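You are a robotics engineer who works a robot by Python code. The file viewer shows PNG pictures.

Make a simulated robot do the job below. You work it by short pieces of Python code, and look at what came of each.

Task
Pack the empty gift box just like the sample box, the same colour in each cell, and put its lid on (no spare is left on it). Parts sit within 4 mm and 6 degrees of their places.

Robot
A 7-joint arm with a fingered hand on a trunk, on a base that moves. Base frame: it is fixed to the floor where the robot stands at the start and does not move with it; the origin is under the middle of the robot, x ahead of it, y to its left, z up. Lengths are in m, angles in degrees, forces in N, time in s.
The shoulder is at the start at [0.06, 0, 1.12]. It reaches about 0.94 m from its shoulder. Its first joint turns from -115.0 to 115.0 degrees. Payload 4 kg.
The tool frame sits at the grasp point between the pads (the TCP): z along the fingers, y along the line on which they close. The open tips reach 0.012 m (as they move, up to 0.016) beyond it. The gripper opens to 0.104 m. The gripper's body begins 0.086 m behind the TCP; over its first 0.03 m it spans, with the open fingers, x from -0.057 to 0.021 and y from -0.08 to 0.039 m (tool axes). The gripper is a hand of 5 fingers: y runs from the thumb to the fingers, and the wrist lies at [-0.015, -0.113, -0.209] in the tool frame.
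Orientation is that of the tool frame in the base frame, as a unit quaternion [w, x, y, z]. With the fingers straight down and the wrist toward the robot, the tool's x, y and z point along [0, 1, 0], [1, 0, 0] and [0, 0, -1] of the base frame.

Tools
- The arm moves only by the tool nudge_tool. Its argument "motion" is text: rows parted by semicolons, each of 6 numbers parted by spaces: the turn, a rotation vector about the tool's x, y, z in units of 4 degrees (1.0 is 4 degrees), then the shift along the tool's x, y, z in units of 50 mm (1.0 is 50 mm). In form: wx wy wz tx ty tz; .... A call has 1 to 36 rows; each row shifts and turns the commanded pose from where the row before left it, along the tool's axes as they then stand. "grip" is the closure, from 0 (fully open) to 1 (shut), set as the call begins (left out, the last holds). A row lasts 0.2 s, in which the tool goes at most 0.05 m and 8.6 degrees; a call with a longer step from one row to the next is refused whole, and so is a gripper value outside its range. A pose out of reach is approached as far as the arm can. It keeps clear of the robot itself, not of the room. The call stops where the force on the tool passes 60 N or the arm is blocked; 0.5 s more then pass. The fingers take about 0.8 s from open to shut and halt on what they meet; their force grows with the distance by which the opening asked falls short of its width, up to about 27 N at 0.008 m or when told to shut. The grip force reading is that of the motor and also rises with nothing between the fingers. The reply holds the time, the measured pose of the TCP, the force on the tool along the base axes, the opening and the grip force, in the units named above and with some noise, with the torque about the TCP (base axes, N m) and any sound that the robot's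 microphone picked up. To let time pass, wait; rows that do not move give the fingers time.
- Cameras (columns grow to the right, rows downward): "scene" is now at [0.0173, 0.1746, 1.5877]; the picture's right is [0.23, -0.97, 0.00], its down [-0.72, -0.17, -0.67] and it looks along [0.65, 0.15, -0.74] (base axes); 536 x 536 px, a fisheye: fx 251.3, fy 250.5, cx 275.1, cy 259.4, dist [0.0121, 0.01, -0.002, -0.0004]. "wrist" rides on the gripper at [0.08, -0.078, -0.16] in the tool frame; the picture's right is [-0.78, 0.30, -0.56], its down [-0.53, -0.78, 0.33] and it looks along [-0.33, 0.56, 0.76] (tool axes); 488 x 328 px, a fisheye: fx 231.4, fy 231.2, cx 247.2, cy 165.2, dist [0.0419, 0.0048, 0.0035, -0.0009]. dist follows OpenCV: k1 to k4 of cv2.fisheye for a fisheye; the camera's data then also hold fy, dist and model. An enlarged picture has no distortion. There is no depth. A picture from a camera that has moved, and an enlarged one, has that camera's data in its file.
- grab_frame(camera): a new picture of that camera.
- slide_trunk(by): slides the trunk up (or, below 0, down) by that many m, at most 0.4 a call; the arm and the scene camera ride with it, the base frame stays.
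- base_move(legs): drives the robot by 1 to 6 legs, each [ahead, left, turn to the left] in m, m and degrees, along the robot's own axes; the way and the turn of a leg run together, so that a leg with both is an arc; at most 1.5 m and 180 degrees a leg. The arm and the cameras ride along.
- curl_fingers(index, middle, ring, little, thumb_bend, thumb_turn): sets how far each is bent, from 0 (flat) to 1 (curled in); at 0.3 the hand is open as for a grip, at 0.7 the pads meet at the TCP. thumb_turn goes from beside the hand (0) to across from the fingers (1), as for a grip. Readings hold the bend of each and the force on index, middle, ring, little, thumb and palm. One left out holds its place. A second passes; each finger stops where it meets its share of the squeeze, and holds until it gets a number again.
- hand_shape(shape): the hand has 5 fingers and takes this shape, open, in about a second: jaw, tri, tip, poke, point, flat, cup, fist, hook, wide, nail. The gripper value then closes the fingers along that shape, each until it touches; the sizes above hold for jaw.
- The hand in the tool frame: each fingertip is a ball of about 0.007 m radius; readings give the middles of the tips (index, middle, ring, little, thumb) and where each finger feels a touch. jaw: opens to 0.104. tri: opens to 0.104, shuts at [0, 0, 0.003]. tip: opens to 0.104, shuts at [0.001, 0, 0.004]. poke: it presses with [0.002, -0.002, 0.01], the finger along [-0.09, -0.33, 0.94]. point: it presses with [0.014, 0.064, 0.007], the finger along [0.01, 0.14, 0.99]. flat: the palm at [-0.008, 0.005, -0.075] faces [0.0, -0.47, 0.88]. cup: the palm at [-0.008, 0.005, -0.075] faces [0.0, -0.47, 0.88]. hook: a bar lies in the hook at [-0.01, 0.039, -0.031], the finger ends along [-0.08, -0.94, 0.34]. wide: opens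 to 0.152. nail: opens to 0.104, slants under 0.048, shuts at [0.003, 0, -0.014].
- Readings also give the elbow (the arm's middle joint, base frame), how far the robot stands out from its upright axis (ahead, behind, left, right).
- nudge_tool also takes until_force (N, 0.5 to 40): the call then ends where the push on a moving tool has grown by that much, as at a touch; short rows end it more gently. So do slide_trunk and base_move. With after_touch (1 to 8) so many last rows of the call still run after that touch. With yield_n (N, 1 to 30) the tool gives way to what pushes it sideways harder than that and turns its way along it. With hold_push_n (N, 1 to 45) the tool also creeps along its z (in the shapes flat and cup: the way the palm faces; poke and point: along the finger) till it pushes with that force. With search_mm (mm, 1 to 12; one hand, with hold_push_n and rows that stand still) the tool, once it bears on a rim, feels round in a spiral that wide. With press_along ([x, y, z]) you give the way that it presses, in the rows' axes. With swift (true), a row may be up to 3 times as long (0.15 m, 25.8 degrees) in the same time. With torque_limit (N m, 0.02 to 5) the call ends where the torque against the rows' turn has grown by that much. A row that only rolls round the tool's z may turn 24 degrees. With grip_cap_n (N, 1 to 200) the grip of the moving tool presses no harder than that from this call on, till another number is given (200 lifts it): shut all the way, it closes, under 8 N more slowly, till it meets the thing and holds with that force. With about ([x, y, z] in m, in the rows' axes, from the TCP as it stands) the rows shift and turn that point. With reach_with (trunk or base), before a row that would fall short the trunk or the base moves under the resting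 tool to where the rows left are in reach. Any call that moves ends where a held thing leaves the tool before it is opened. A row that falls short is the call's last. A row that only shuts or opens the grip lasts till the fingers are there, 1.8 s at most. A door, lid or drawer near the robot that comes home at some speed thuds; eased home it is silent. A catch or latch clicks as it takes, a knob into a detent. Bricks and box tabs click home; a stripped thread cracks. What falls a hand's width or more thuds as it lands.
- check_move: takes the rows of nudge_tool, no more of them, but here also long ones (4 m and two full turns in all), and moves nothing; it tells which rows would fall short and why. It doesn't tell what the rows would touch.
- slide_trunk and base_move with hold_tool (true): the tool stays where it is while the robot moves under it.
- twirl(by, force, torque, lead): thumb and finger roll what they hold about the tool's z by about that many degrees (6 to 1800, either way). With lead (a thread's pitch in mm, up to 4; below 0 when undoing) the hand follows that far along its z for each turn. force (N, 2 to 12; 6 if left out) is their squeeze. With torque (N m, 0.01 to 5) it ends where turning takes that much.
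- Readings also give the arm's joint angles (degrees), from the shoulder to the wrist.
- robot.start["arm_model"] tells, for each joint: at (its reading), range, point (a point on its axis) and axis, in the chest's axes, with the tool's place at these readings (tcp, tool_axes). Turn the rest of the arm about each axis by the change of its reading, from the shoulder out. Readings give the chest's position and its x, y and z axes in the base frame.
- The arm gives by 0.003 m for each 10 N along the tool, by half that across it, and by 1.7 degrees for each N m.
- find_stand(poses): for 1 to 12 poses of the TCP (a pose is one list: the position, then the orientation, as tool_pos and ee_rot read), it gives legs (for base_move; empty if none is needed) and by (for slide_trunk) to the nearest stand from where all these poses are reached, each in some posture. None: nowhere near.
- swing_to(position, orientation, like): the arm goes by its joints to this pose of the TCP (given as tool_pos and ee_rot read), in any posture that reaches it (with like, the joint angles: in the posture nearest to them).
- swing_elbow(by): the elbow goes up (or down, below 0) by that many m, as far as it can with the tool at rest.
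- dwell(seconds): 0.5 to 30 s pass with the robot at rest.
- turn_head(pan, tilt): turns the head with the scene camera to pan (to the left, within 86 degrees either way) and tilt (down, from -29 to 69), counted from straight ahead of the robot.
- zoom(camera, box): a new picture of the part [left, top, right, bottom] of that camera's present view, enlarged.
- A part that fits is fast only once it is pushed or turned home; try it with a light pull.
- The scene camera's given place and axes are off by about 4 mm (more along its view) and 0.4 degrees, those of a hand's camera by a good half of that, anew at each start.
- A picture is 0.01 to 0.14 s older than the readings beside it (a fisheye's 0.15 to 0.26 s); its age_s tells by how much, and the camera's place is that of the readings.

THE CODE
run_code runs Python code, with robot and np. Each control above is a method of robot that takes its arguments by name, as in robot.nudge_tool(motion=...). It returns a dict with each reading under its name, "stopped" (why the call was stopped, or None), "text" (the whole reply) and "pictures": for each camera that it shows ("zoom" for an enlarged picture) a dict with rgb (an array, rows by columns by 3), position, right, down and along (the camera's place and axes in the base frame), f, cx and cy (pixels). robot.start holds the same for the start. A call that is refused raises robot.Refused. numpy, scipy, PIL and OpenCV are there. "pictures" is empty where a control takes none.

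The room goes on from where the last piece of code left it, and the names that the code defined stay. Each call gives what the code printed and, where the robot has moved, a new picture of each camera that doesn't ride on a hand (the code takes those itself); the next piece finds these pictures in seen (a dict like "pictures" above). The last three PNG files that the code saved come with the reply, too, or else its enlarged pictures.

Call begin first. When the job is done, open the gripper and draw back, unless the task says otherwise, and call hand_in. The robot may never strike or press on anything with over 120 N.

Request:
begin()

```text
The code runs in /workdir/runs/start0.
time: 0.0
tool_pos: [0.1133, 0.5421, 1.084]
ee_rot: [0.001, 0.707, 0.707, 0.0]
wrist_force: [-0.2, -0.1, 0.8]
torque: [-0.02, -0.02, -0.04]
gripper_width: 0.1038
gripper_force: 0.1
shape: jaw
bend: [0.3, 0.3, 0.3, 0.3, 0.3, 0.97]
finger forces: [0.1, 0.0, 0.1, 0.0, 0.0, 0.0]
fingertips: [[0.0064, 0.0577, 0.0031], [-0.0116, 0.0585, 0.0042], [-0.0278, 0.0592, 0.0003], [-0.043, 0.0571, -0.0197], [0.0003, -0.0583, 0.0022]]
joint angles: [-100.5, 34.4, -6.2, 74.9, -34.3, 77.2, 105.0]
elbow: [0.0233, 0.194, 1.4089]
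trunk travel left (down, up): [-0.7, 0.29]
robot x, y, heading: [-0.002, 0.0008, 0.0]
stands out: [0.276, 0.276, 0.575, 0.276]
chest position: [-0.0009, 0.004, 1.1205]
chest axes: [[1.0, 0.0, 0.0002], [0.0, 1.0, -0.0024], [-0.0002, 0.0024, 1.0]]
head pan, tilt: [13.1, 48.1]
at 0 s; pictures: scene
```

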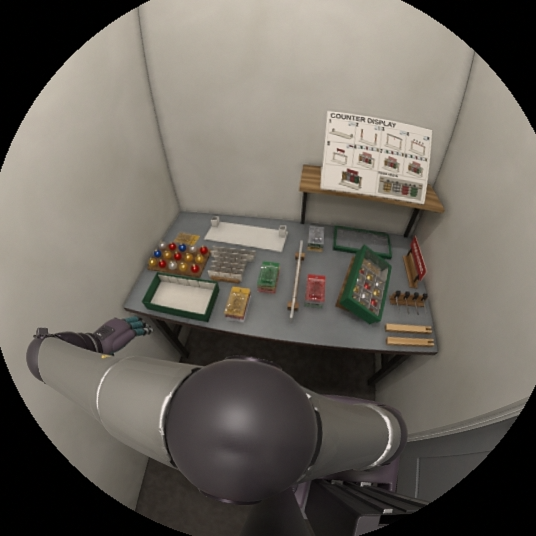

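```python
from PIL import Image
import json
print(robot.start.keys())
print(robot.start['arm_model'])
for i,b in enumerate([[130,200,290,330],[310,210,450,350],[310,100,445,210]]):
    r=robot.zoom(camera='scene',box=b)
    p=r['pictures']['zoom']
    print({k:v for k,v in p.items() if k!='rgb'}, p['rgb'].shape)
    Image.fromarray(p['rgb']).save(f'z{i}.png')
print(r['text'])
```

```text
dict_keys(['stopped', 'text', 'time', 'tool_pos', 'ee_rot', 'wrist_force', 'torque', 'gripper_width', 'gripper_force', 'shape', 'bend', 'finger forces', 'fingertips', 'joint angles', 'elbow', 'trunk travel left (down, up)', 'robot x, y, heading', 'stands out', 'chest position', 'chest axes', 'head pan, tilt', 'pictures', 'arm_model'])
{'at': [-100.5, 34.42, -6.25, 74.89, -34.26, 77.2, 104.97], 'range': [[-112.0, 112.0], [-18.0, 155.0], [-147.0, 147.0], [2.0, 152.0], [-164.0, 164.0], [-115.0, 115.0], [-172.0, 172.0]], 'point': [[0.0602, -0.0024, -0.0999], [0.0602, -0.0027, 0.0001], [0.0494, 0.0555, 0.0869], [0.0242, 0.1912, 0.2893], [0.0166, 0.2968, 0.2529], [0.0004, 0.5213, 0.1755], [0.0425, 0.5215, 0.1196]], 'axis': [[-0.0002, 0.0024, -1.0], [-0.9832, -0.1823, -0.0003], [-0.1029, 0.5538, 0.8263], [-0.9938, -0.0928, -0.0616], [-0.0679, 0.9432, -0.3251], [-0.7717, -0.2562, -0.5821], [0.6016, 0.0028, -0.7988]], 'slides': [False, False, False, False, False, False, False], 'tcp': [0.1138, 0.537, -0.0337], 'tool_axes': [[0.0001, 1.0, 0.0036], [1.0, -0.0001, -0.0003], [-0.0003, 0.0036, -1.0]]}
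{'position': array([0.0173, 0.1746, 1.5877]), 'right': array([ 0.2259, -0.9742,  0.0024]), 'down': array([-0.7249, -0.1697, -0.6677]), 'along': array([ 0.6508,  0.1491, -0.7445]), 'f': 736.9, 'cx': 491.1, 'cy': 247.9, 'age_s': 0.233} (536, 536, 3)
{'position': array([0.0173, 0.1746, 1.5877]), 'right': array([ 0.2259, -0.9742,  0.0024]), 'down': array([-0.7249, -0.1697, -0.6677]), 'along': array([ 0.6508,  0.1491, -0.7445]), 'f': 733.4, 'cx': -103.0, 'cy': 189.0, 'age_s': 0.233} (536, 536, 3)
{'position': array([0.0173, 0.1746, 1.5877]), 'right': array([ 0.2259, -0.9742,  0.0024]), 'down': array([-0.7249, -0.1697, -0.6677]), 'along': array([ 0.6508,  0.1491, -0.7445]), 'f': 667.3, 'cx': -94.7, 'cy': 631.5, 'age_s': 0.233} (536, 536, 3)
2.66 times; it has an f, cx and cy of its own
at 0 s; pictures: z0.png, z1.png, z2.png
```

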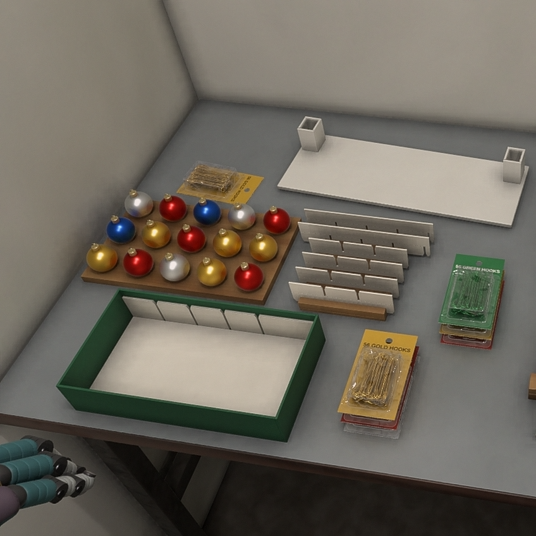

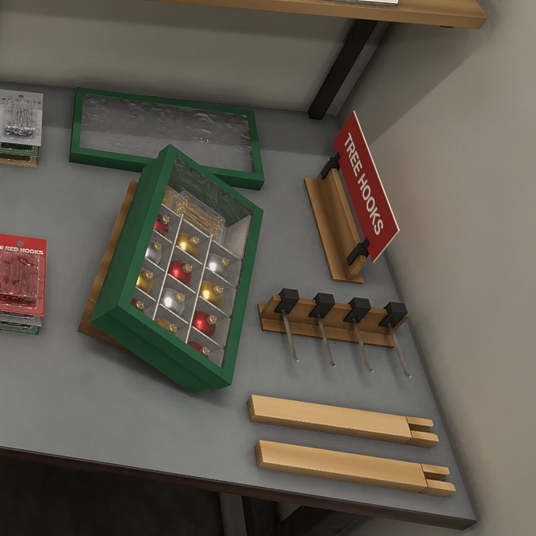

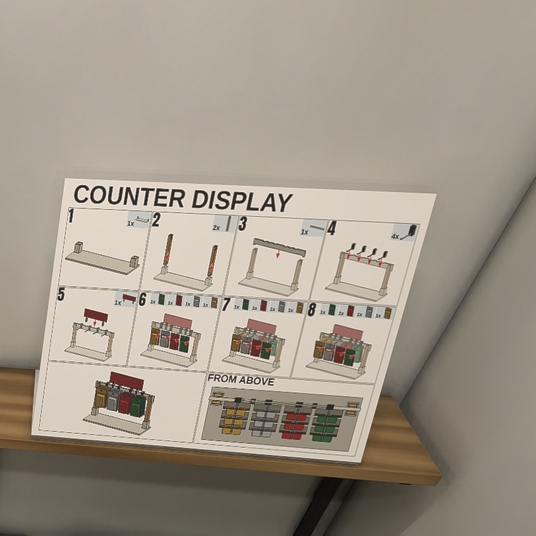

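```python
for i,b in enumerate([[330,240,415,325],[200,235,265,300],[138,255,228,345]]):
    r=robot.zoom(camera='scene',box=b)
    p=r['pictures']['zoom']
    print({k:v for k,v in p.items() if k!='rgb'}, p['rgb'].shape)
    Image.fromarray(p['rgb']).resize((1072,1072),Image.LANCZOS).save(f'z{i}.png')
print(robot.start['pictures']['scene'].keys())
```

```text
{'position': array([0.0173, 0.1746, 1.5877]), 'right': array([ 0.2259, -0.9742,  0.0024]), 'down': array([-0.7249, -0.1697, -0.6677]), 'along': array([ 0.6508,  0.1491, -0.7445]), 'f': 1298.7, 'cx': -288.5, 'cy': 130.2, 'age_s': 0.233} (536, 536, 3)
{'position': array([0.0173, 0.1746, 1.5877]), 'right': array([ 0.2259, -0.9742,  0.0024]), 'down': array([-0.7249, -0.1697, -0.6677]), 'along': array([ 0.6508,  0.1491, -0.7445]), 'f': 1984.5, 'cx': 616.1, 'cy': 200.6, 'age_s': 0.233} (536, 536, 3)
{'position': array([0.0173, 0.1746, 1.5877]), 'right': array([ 0.2259, -0.9742,  0.0024]), 'down': array([-0.7249, -0.1697, -0.6677]), 'along': array([ 0.6508,  0.1491, -0.7445]), 'f': 1216.7, 'cx': 766.6, 'cy': 39.2, 'age_s': 0.233} (536, 536, 3)
dict_keys(['position', 'right', 'down', 'along', 'f', 'cx', 'cy', 'fy', 'dist', 'model', 'age_s', 'rgb'])
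at 0 s; pictures: z0.png, z1.png, z2.png
```

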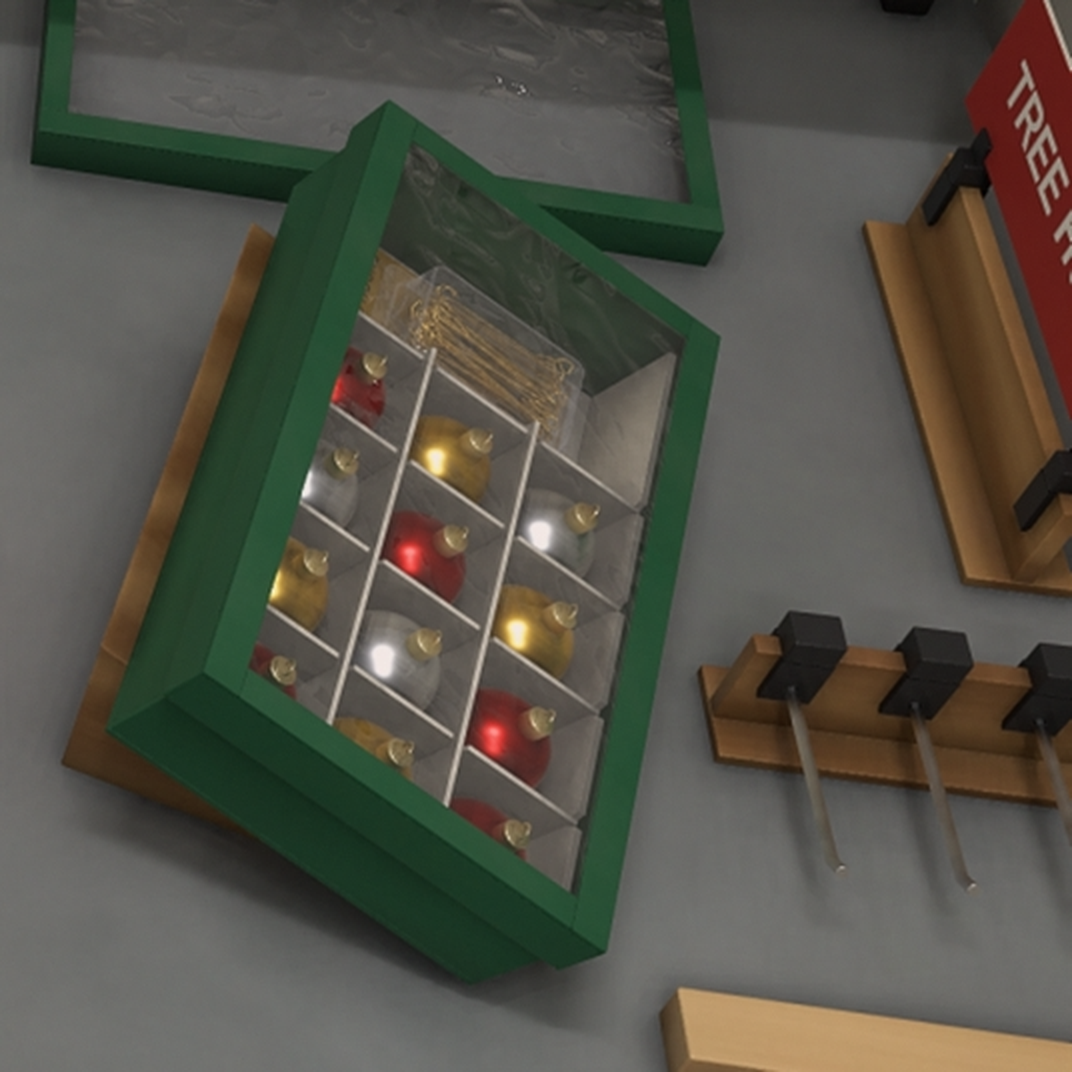

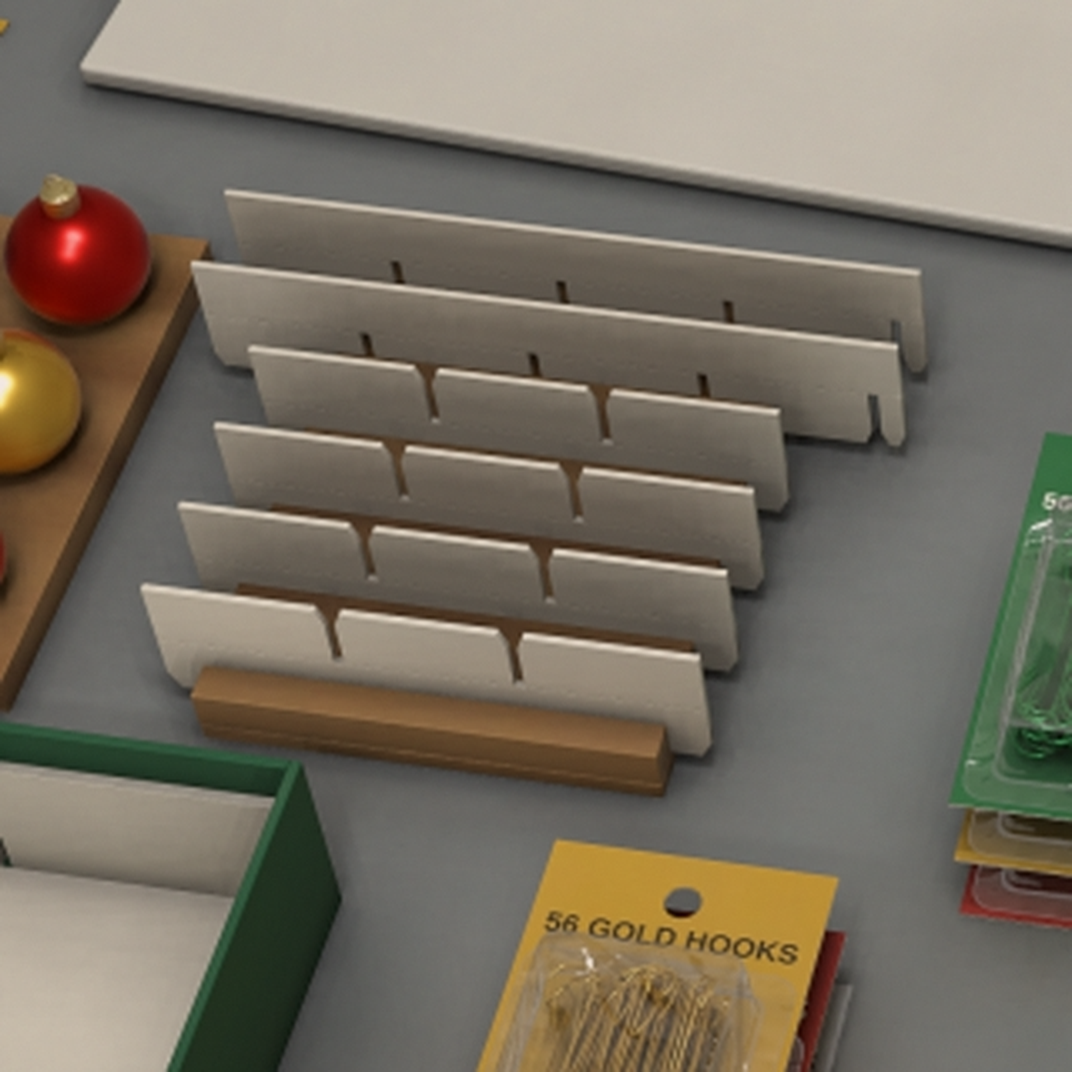

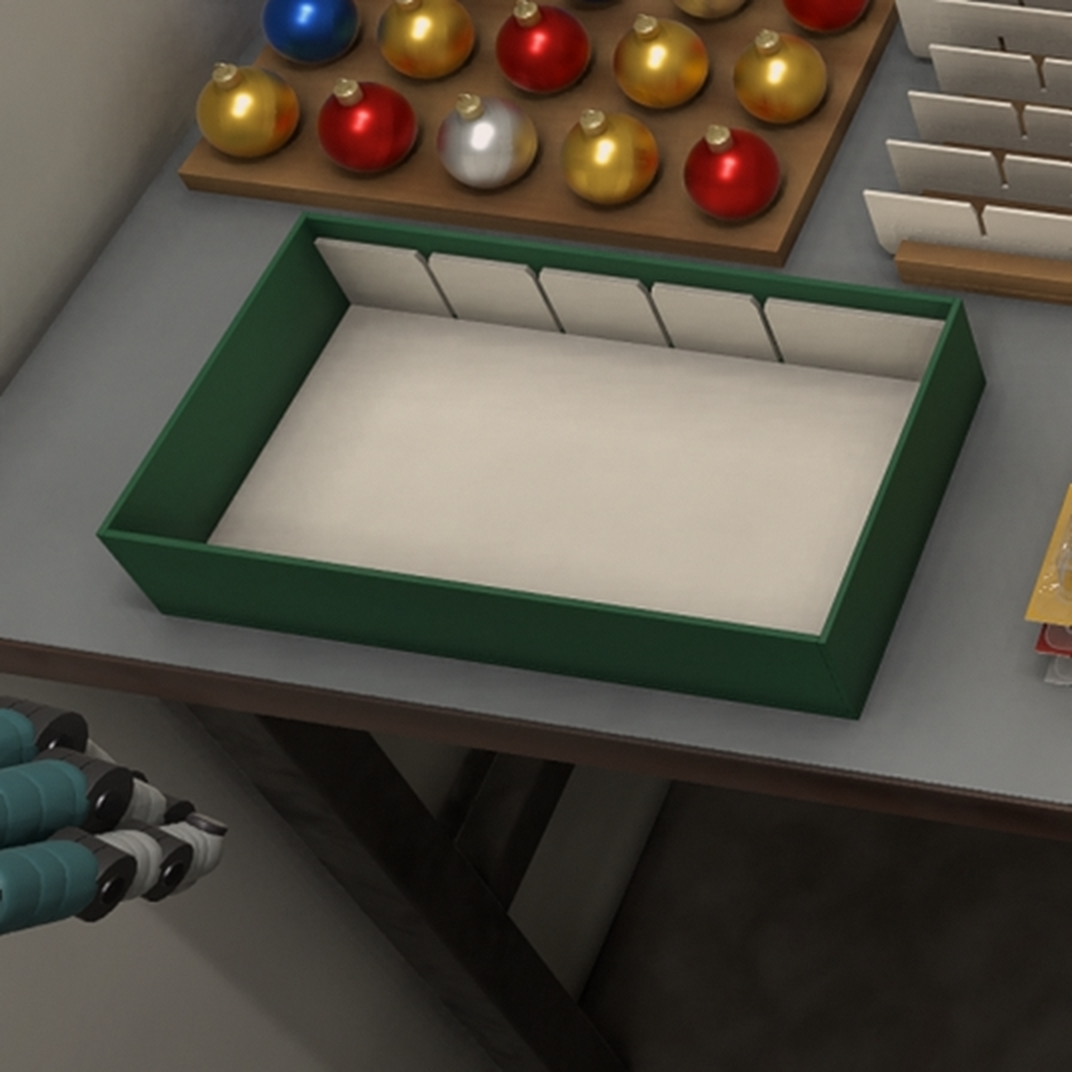

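```python
import cv2, time, pickle
from scipy.spatial.transform import Rotation as Rot
from scipy.optimize import least_squares
from PIL import ImageDraw
np.set_printoptions(precision=4,suppress=True,linewidth=160)
def camR(p):
    R=np.array([p['right'],p['down'],p['along']],float).T
    U,S,Vt=np.linalg.svd(R); return U@Vt
def ray(p,u,v):
    if p.get('model') and 'dist' in p and p['dist'] is not None and 'fish' in str(p['model']):
        K=np.array([[p['f'],0,p['cx']],[0,p['fy'],p['cy']],[0,0,1.]])
        x=cv2.fisheye.undistortPoints(np.array([[[u,v]]],float),K,np.array(p['dist'],float))[0,0]
    else:
        x=[(u-p['cx'])/p['f'],(v-p['cy'])/p.get('fy',p['f'])]
    d=camR(p)@np.array([x[0],x[1],1.]); return d/np.linalg.norm(d)
def proj(p,X):
    X=np.atleast_2d(np.array(X,float)); c=(X-np.array(p['position']))@camR(p)
    if p.get('model') and 'fish' in str(p['model']):
        r=np.hypot(c[:,0],c[:,1])+1e-12; th=np.arctan2(r,c[:,2]); k=p['dist']
        td=th*(1+k[0]*th**2+k[1]*th**4+k[2]*th**6+k[3]*th**8)
        return np.c_[p['f']*td*c[:,0]/r+p['cx'],p['fy']*td*c[:,1]/r+p['cy']]
    return np.c_[p['f']*c[:,0]/c[:,2]+p['cx'],p.get('fy',p['f'])*c[:,1]/c[:,2]+p['cy']]
def onz(p,u,v,z):
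    d=ray(p,u,v); o=np.array(p['position']); return o+d*(z-o[2])/d[2]
def tri(obs):
    A=np.zeros((3,3));b=np.zeros(3)
    for p,u,v in obs:
        d=ray(p,u,v);M=np.eye(3)-np.outer(d,d);A+=M;b+=M@np.array(p['position'])
    X=np.linalg.solve(A,b); return X,[np.round(proj(p,X)[0]-[u,v],1) for p,u,v in obs]
def save(p,name,s=1):
    im=Image.fromarray(p['rgb'])
    if s!=1: im=im.resize((int(im.width*s),int(im.height*s)),Image.LANCZOS)
    im.save(name)
def zoom(cam,box):
    return robot.zoom(camera=cam,box=[int(round(x)) for x in box])['pictures']['zoom']
def grab(cam):
    return robot.grab_frame(camera=cam)['pictures'][cam]
def zoom_at(cam,X,half,ref=None):
    p=ref or grab(cam); u,v=proj(p,X)[0]; H,W=p['rgb'].shape[:2]
    hx=half*W/H if cam=='wrist' else half
    u=min(max(u,hx),W-hx); v=min(max(v,half),H-half)
    return zoom(cam,[u-hx,v-half,u+hx,v+half])
A1=zoom('scene',[130,200,290,360])
r=robot.slide_trunk(by=0.25)
print(r['text'])
s=grab('scene')
X=onz(A1,268,268,0.75)
print(X)
A2=zoom_at('scene',X,66,s)
save(A1,'a1.png',2);save(A2,'a2.png',2)
```

```text
time: 3.7
tool_pos: [0.1138, 0.5423, 1.3328]
ee_rot: [0.001, 0.707, 0.707, 0.0]
wrist_force: [-0.1, -0.5, -0.6]
torque: [-0.01, 0.02, -0.03]
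gripper_width: 0.1038
gripper_force: 0.1
shape: jaw
bend: [0.3, 0.3, 0.3, 0.3, 0.3, 0.97]
finger forces: [0.0, 0.0, 0.1, 0.0, 0.0, 0.0]
fingertips: [[0.0064, 0.0577, 0.0031], [-0.0116, 0.0585, 0.0042], [-0.0278, 0.0592, 0.0003], [-0.043, 0.0571, -0.0197], [0.0003, -0.0583, 0.0022]]
joint angles: [-100.5, 34.3, -6.3, 74.9, -34.2, 77.3, 104.9]
elbow: [0.0232, 0.1932, 1.6569]
trunk travel left (down, up): [-0.95, 0.04]
robot x, y, heading: [-0.002, 0.0008, 0.0]
stands out: [0.276, 0.276, 0.575, 0.276]
chest position: [-0.001, 0.0023, 1.3687]
chest axes: [[1.0, 0.0, 0.0002], [0.0, 1.0, -0.0024], [-0.0002, 0.0024, 1.0]]
head pan, tilt: [13.1, 48.1]
[0.5367 0.6231 0.75  ]
at 4 s; pictures: scene, a1.png, a2.png
```

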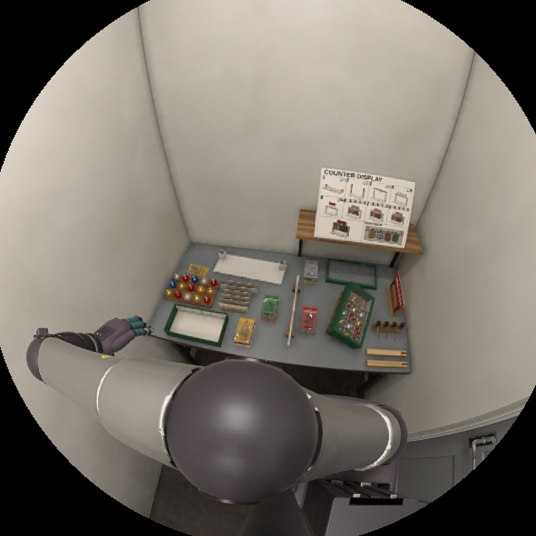

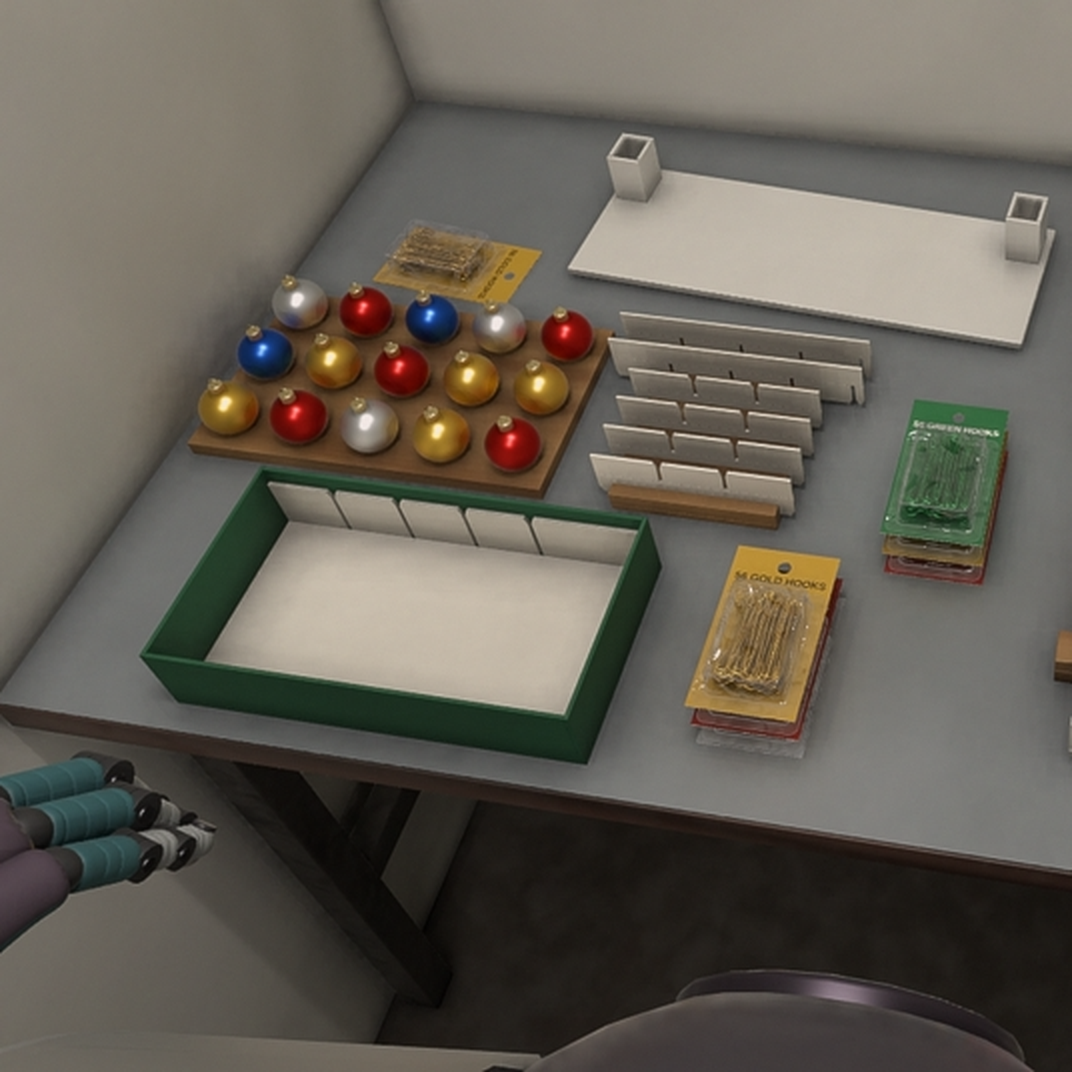

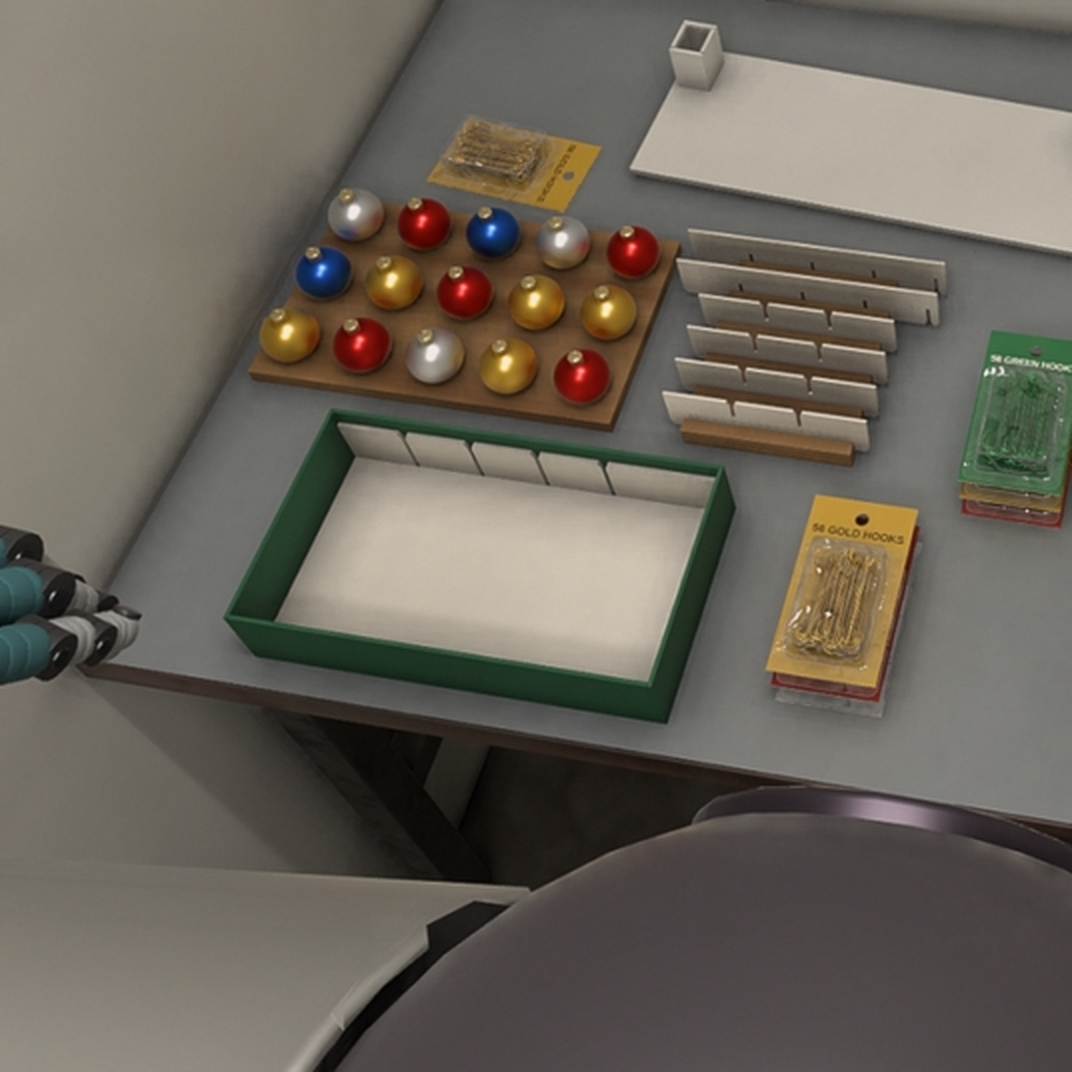

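```python
def T2(a,b,pa=None,pb=None,s=2):
    pa=pa or A1; pb=pb or A2
    return tri([(pa,(a[0]+.5)/s-.5,(a[1]+.5)/s-.5),(pb,(b[0]+.5)/s-.5,(b[1]+.5)/s-.5)])
for n,a,b in [('box NL top',(141,656),(224,618)),('box NR top',(569,718),(654,686)),('box FR top',(649,518),(725,466)),('box FL top',(262,467),(331,409)),
 ('box NR bot',(587,763),(668,722)),('box FR bot',(662,567),(736,503)),('tray NL',(188,444),(249,372)),('tray NR',(541,490),(611,424)),('tray FR',(615,332),(681,242)),
 ('short1 L',(590,455),(663,392)),('short1 R',(793,483),(868,420)),('long2 L',(621,313),(688,230)),('long2 R',(871,341),(945,263)),('card FR',(543,249),(601,146)),('card NL',(373,280),(427,180)),('plate',(568,268),(631,170))]:
    print(n,*T2(a,b))
s0=robot.start['pictures']['scene']
for uv in [(180,211),(123,308),(437,350),(415,237)]:
    print(onz(s0,*uv,0.78))
```

```text
box NL top [0.3542 0.7853 0.8188] [array([-0.,  0.]), array([ 0., -0.])]
box NR top [0.3696 0.5043 0.8307] [array([ 0.6, -0.3]), array([-0.6,  0.3])]
box FR top [0.5243 0.5183 0.8207] [array([ 0.4, -0.1]), array([-0.4,  0.1])]
box FL top [0.5063 0.7963 0.8177] [array([-0.,  0.]), array([ 0., -0.])]
box NR bot [0.3708 0.5064 0.7714] [array([ 0.6, -0.3]), array([-0.5,  0.3])]
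box FR bot [0.5362 0.5266 0.7447] [array([ 0.7, -0.2]), array([-0.7,  0.3])]
tray NL [0.5413 0.8963 0.7742] [array([ 0.3, -0.1]), array([-0.3,  0.2])]
tray NR [0.5605 0.624  0.7748] [array([ 0.3, -0.1]), array([-0.3,  0.1])]
tray FR [0.7272 0.6385 0.767 ] [array([ 0.5, -0.1]), array([-0.5,  0.1])]
short1 L [0.5754 0.5852 0.8076] [array([ 0.6, -0.2]), array([-0.6,  0.2])]
short1 R [0.5957 0.4438 0.7914] [array([ 0.5, -0.1]), array([-0.5,  0.1])]
long2 L [0.713  0.6201 0.8064] [array([ 0.2, -0.1]), array([-0.2,  0.1])]
long2 R [0.726  0.4233 0.8089] [array([ 0.2, -0. ]), array([-0.2,  0. ])]
card FR [0.8042 0.7368 0.7671] [array([-0.1,  0. ]), array([ 0.1, -0. ])]
card NL [0.744  0.8633 0.7597] [array([ 0.3, -0.1]), array([-0.3,  0.1])]
plate [0.7781 0.699  0.7775] [array([ 0.5, -0.1]), array([-0.6,  0.2])]
[0.9582 0.9384 0.78  ]
[0.3164 0.8872 0.78  ]
[ 0.4139 -0.3625  0.78  ]
[ 1.0481 -0.3491  0.78  ]
at 4 s; pictures: none, as the robot has not moved
```

```python
def q2R(q): return Rot.from_quat([q[1],q[2],q[3],q[0]]).as_matrix()
def R2q(R):
    q=Rot.from_matrix(R).as_quat(); return [float(q[3]),float(q[0]),float(q[1]),float(q[2])]
R0=np.array([[0,1,0],[1,0,0],[0,0,-1.]])
def Rz(a): return Rot.from_euler('z',a,degrees=True).as_matrix()
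def Rax(ax,a): return Rot.from_rotvec(np.array(ax,float)/np.linalg.norm(ax)*np.radians(a)).as_matrix()
def Rd(yaw): return Rz(yaw)@R0
S={'r':r}
def upd(r):
    S['r']=r; return r
def pose(r=None):
    r=r or S['r']; return np.array(r['tool_pos'],float),q2R(r['ee_rot'])
def brief(r=None):
    r=r or S['r']; p,R=pose(r)
    yaw=np.degrees(np.arctan2(R[1,1],R[0,1]))
    print('t%.0f'%r['time'],'p',p,'yaw %.1f'%yaw,'z',np.round(R[:,2],3),'F',r['wrist_force'],'T',r['torque'],'w',r['gripper_width'],'gf',r['gripper_force'],'ff',r['finger forces'],'stop',r['stopped'])
def rows_between(p0,Ra,p1,Rb,step=0.03,astep=7,n=None):
    dv=Rot.from_matrix(Ra.T@Rb).as_rotvec(); ang=np.degrees(np.linalg.norm(dv)); d=np.array(p1)-p0
    n=n or max(1,int(np.ceil(np.linalg.norm(d)/step)),int(np.ceil(ang/astep)))
    rows=[];R=Ra.copy()
    for i in range(n):
        t=R.T@d/n
        rows.append(list(np.degrees(dv)/n/4)+list(t/0.05))
        R=R@Rot.from_rotvec(dv/n).as_matrix()
    return rows
def fmt(rows): return '; '.join(' '.join('%.5f'%x for x in r) for r in rows)
Z6=[0]*6
def nudge(rows,**k): return upd(robot.nudge_tool(motion=fmt(rows),**k))
def goto(p,R=None,step=0.03,astep=7,fix=1,tol=0.0008,quiet=False,**k):
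    p=np.array(p,float)
    p0,Ra=pose(); R=Ra if R is None else R
    rows=rows_between(p0,Ra,p,R,step,astep)
    while rows:
        r=nudge(rows[:36],**k); rows=rows[36:]
        if r['stopped']:
            print('STOPPED',r['stopped']); brief(); return r
    for i in range(fix):
        p0,Ra=pose(); e=np.linalg.norm(p-p0); a=np.degrees(np.linalg.norm(Rot.from_matrix(Ra.T@R).as_rotvec()))
        if e<tol and a<0.3: break
        if e>0.02: print('big residual',e); break
        r=nudge(rows_between(p0,Ra,p,R,step,astep),**{a:b for a,b in k.items() if a!='until_force'})
    if not quiet: brief()
    return r
def check(p,R):
    p0,Ra=pose(); r=robot.check_move(motion=fmt(rows_between(p0,Ra,p,R,0.05,8)[:36])); print(r['text']); return r
AM=robot.start['arm_model']
def fk(q):
    T=np.eye(4); pts=[]
    for i in range(7):
        a=np.array(AM['axis'][i]);pt=np.array(AM['point'][i])
        pts.append((T@np.r_[pt,1])[:3])
        Rm=Rax(a,q[i]-AM['at'][i]); M=np.eye(4);M[:3,:3]=Rm;M[:3,3]=pt-Rm@pt
        T=T@M
    return np.array(pts),(T@np.r_[AM['tcp'],1])[:3],T[:3,:3]@np.array(AM['tool_axes']).T
r=upd(robot.slide_trunk(by=-0.15)); brief()
check([0.45,0.15,1.15],Rd(0))
```

```text
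t6 p [0.1143 0.5425 1.1849] yaw 0.0 z [ 0.001 -0.001 -1.   ] F [-0.6, 0.0, -0.5] T [0.01, -0.01, -0.03] w 0.1038 gf 0.2 ff [0.0, 0.0, 0.0, 0.0, 0.0, 0.0] stop None
every row is in reach
fingertips at the last pose, as now bent (base frame): [[0.507, 0.154, 1.145], [0.508, 0.137, 1.144], [0.508, 0.12, 1.148], [0.506, 0.105, 1.167], [0.39, 0.148, 1.146]]
at 6 s; pictures: scene
```

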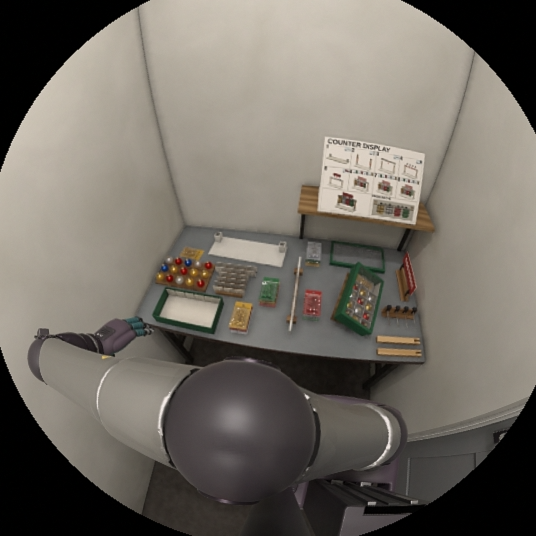

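```python
goto([0.40,0.42,1.18],Rd(0),fix=0)
goto([0.55,0.0,1.12],Rd(0))
print(S['r']['joint angles'],S['r']['elbow'],S['r']['chest position'])
w=grab('wrist'); save(w,'w.png',2)
print({k:v for k,v in w.items() if k!='rgb'})
```

```text
t10 p [0.3999 0.4183 1.1786] yaw 0.0 z [ 0.001 -0.001 -1.   ] F [0.6, -1.0, 0.0] T [0.01, -0.04, -0.01] w 0.1038 gf 0.0 ff [0.0, 0.1, 0.0, 0.1, 0.1, 0.0] stop None
t14 p [0.5495 0.0003 1.1204] yaw 0.1 z [ 0.003  0.    -1.   ] F [-0.2, 0.0, -1.1] T [-0.03, 0.0, 0.0] w 0.1038 gf 0.0 ff [0.0, 0.1, 0.0, 0.1, 0.0, 0.0] stop None
[7.2, 17.8, 5.6, 112.1, -1.2, 13.0, -1.4] [0.1673, -0.0163, 1.5506] [0.0008, 0.0001, 1.2199]
{'position': array([0.4731, 0.0811, 1.2804]), 'right': array([ 0.2953, -0.7746,  0.5593]), 'down': array([-0.7754, -0.5363, -0.3333]), 'along': array([ 0.5581, -0.3352, -0.7591]), 'f': 231.4, 'cx': 247.2, 'cy': 165.2, 'fy': 231.2, 'dist': array([ 0.0419,  0.0048,  0.0035, -0.0009]), 'model': 'fisheye', 'age_s': 0.178}
at 14 s; pictures: scene, w.png
```

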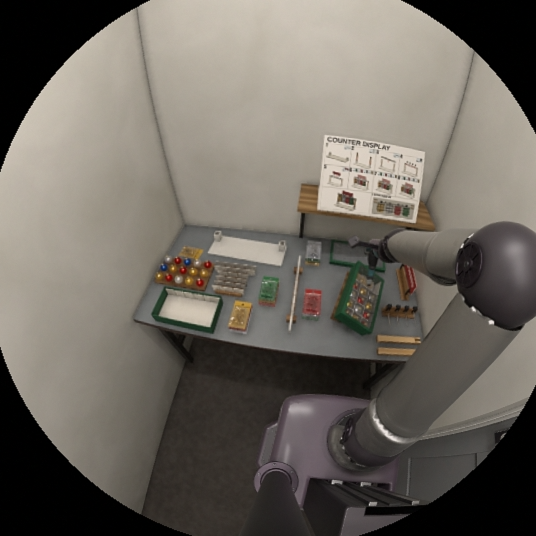

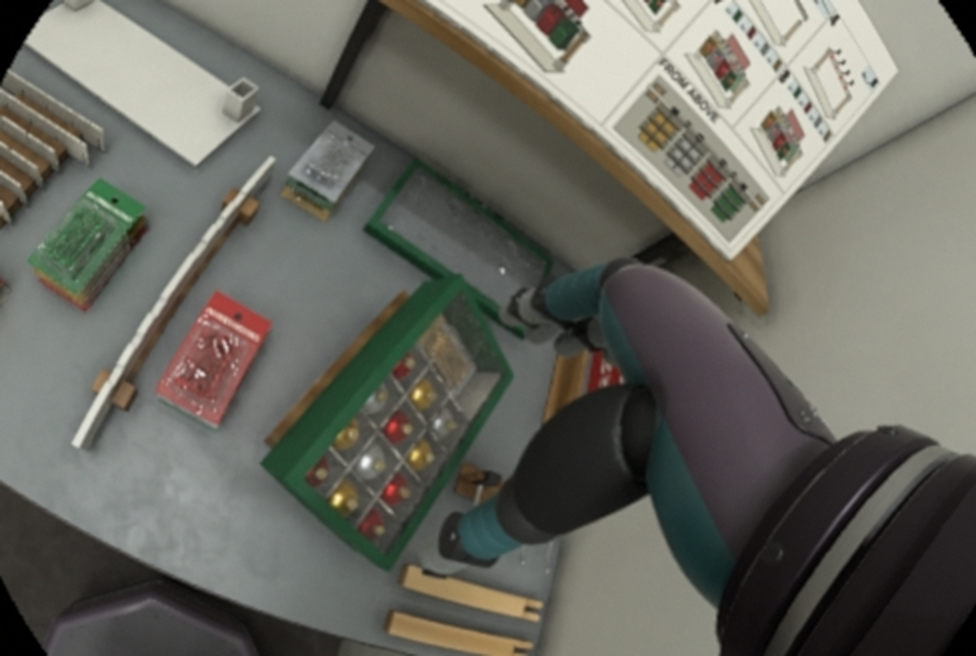

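```python
check([0.58,-0.10,1.08],Rd(50))
goto([0.58,-0.10,1.08],Rd(50))
print(S['r']['joint angles'],S['r']['elbow'],S['r']['chest position'])
w=grab('wrist'); save(w,'w.png',2)
z=zoom_at('wrist',[0.64,-0.11,0.83],75,w); save(z,'z.png',2); SMP1=z
```

```text
every row is in reach
fingertips at the last pose, as now bent (base frame): [[0.613, -0.053, 1.077], [0.626, -0.063, 1.076], [0.639, -0.074, 1.08], [0.649, -0.085, 1.099], [0.542, -0.146, 1.078]]
t18 p [ 0.58   -0.0976  1.0787] yaw 50.1 z [ 0.  0. -1.] F [-0.4, -0.4, 0.4] T [0.01, 0.02, 0.03] w 0.1038 gf 0.1 ff [0.1, 0.1, 0.1, 0.1, 0.0, 0.0] stop None
[55.3, 48.3, 49.4, 88.4, 0.5, 42.0, -72.1] [0.2083, -0.2155, 1.4517] [0.0018, -0.0011, 1.2202]
at 18 s; pictures: scene, w.png, z.png
```

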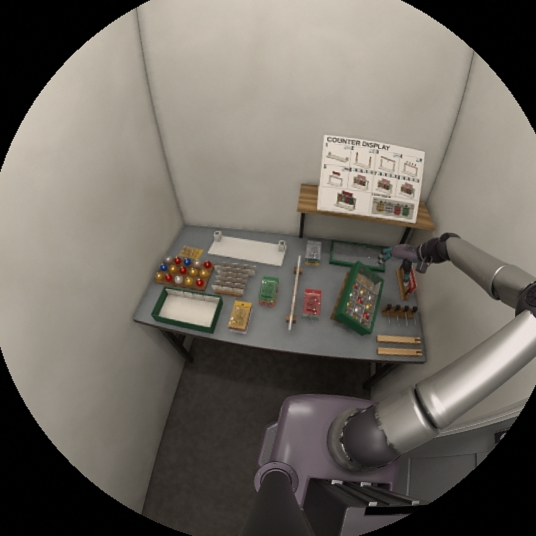

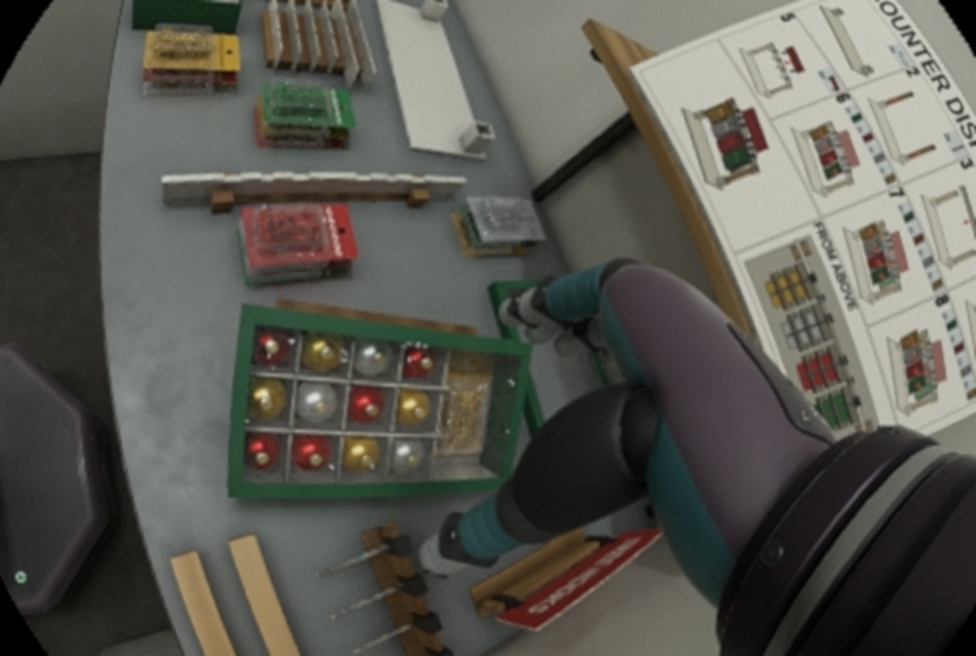

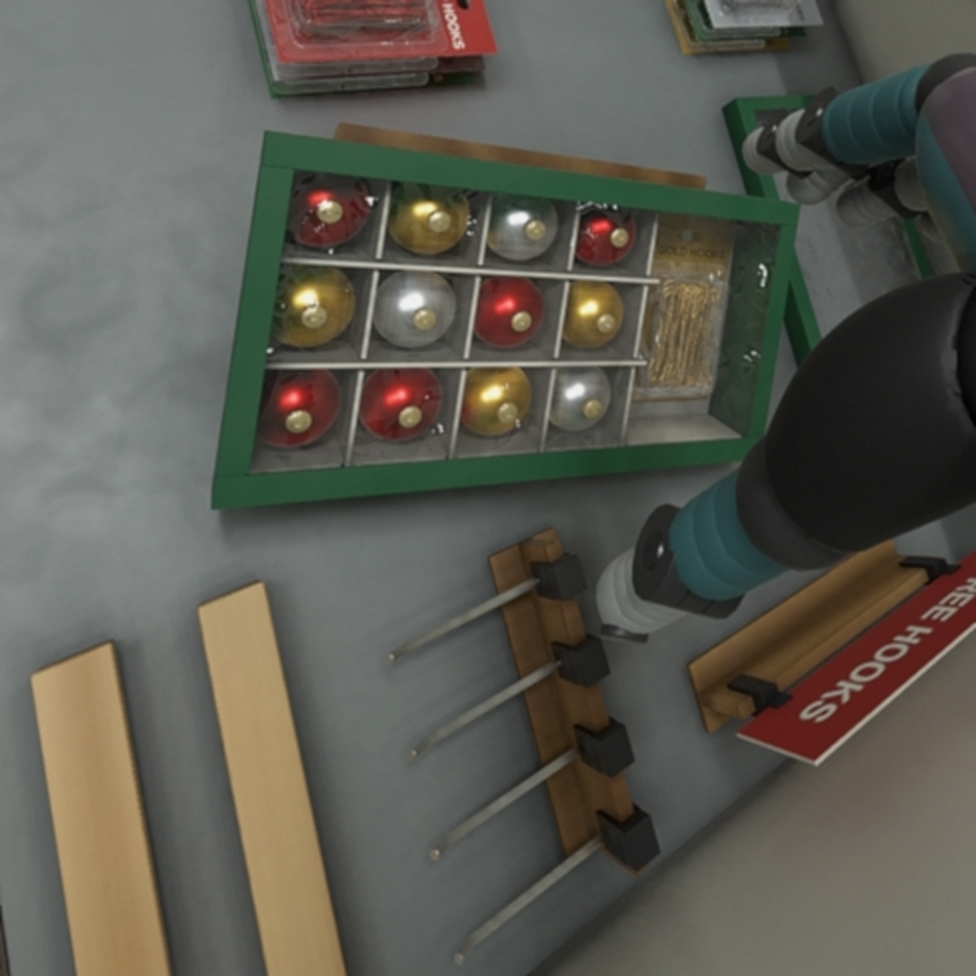

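```python
print(SMP1['rgb'].shape)
z=zoom_at('wrist',onz(SMP1,340,160,0.83),28,w); save(z,'z0.png',2); SMP1b=z
z=zoom_at('wrist',onz(SMP1,250,160,0.85),50,w); save(z,'z1.png',2); SMP1c=z
sc=grab('scene'); SMP0=zoom_at('scene',onz(SMP1,250,160,0.85),42,sc); save(SMP0,'z2.png',2)
```

```text
(488, 488, 3)
at 18 s; pictures: z0.png, z1.png, z2.png
```

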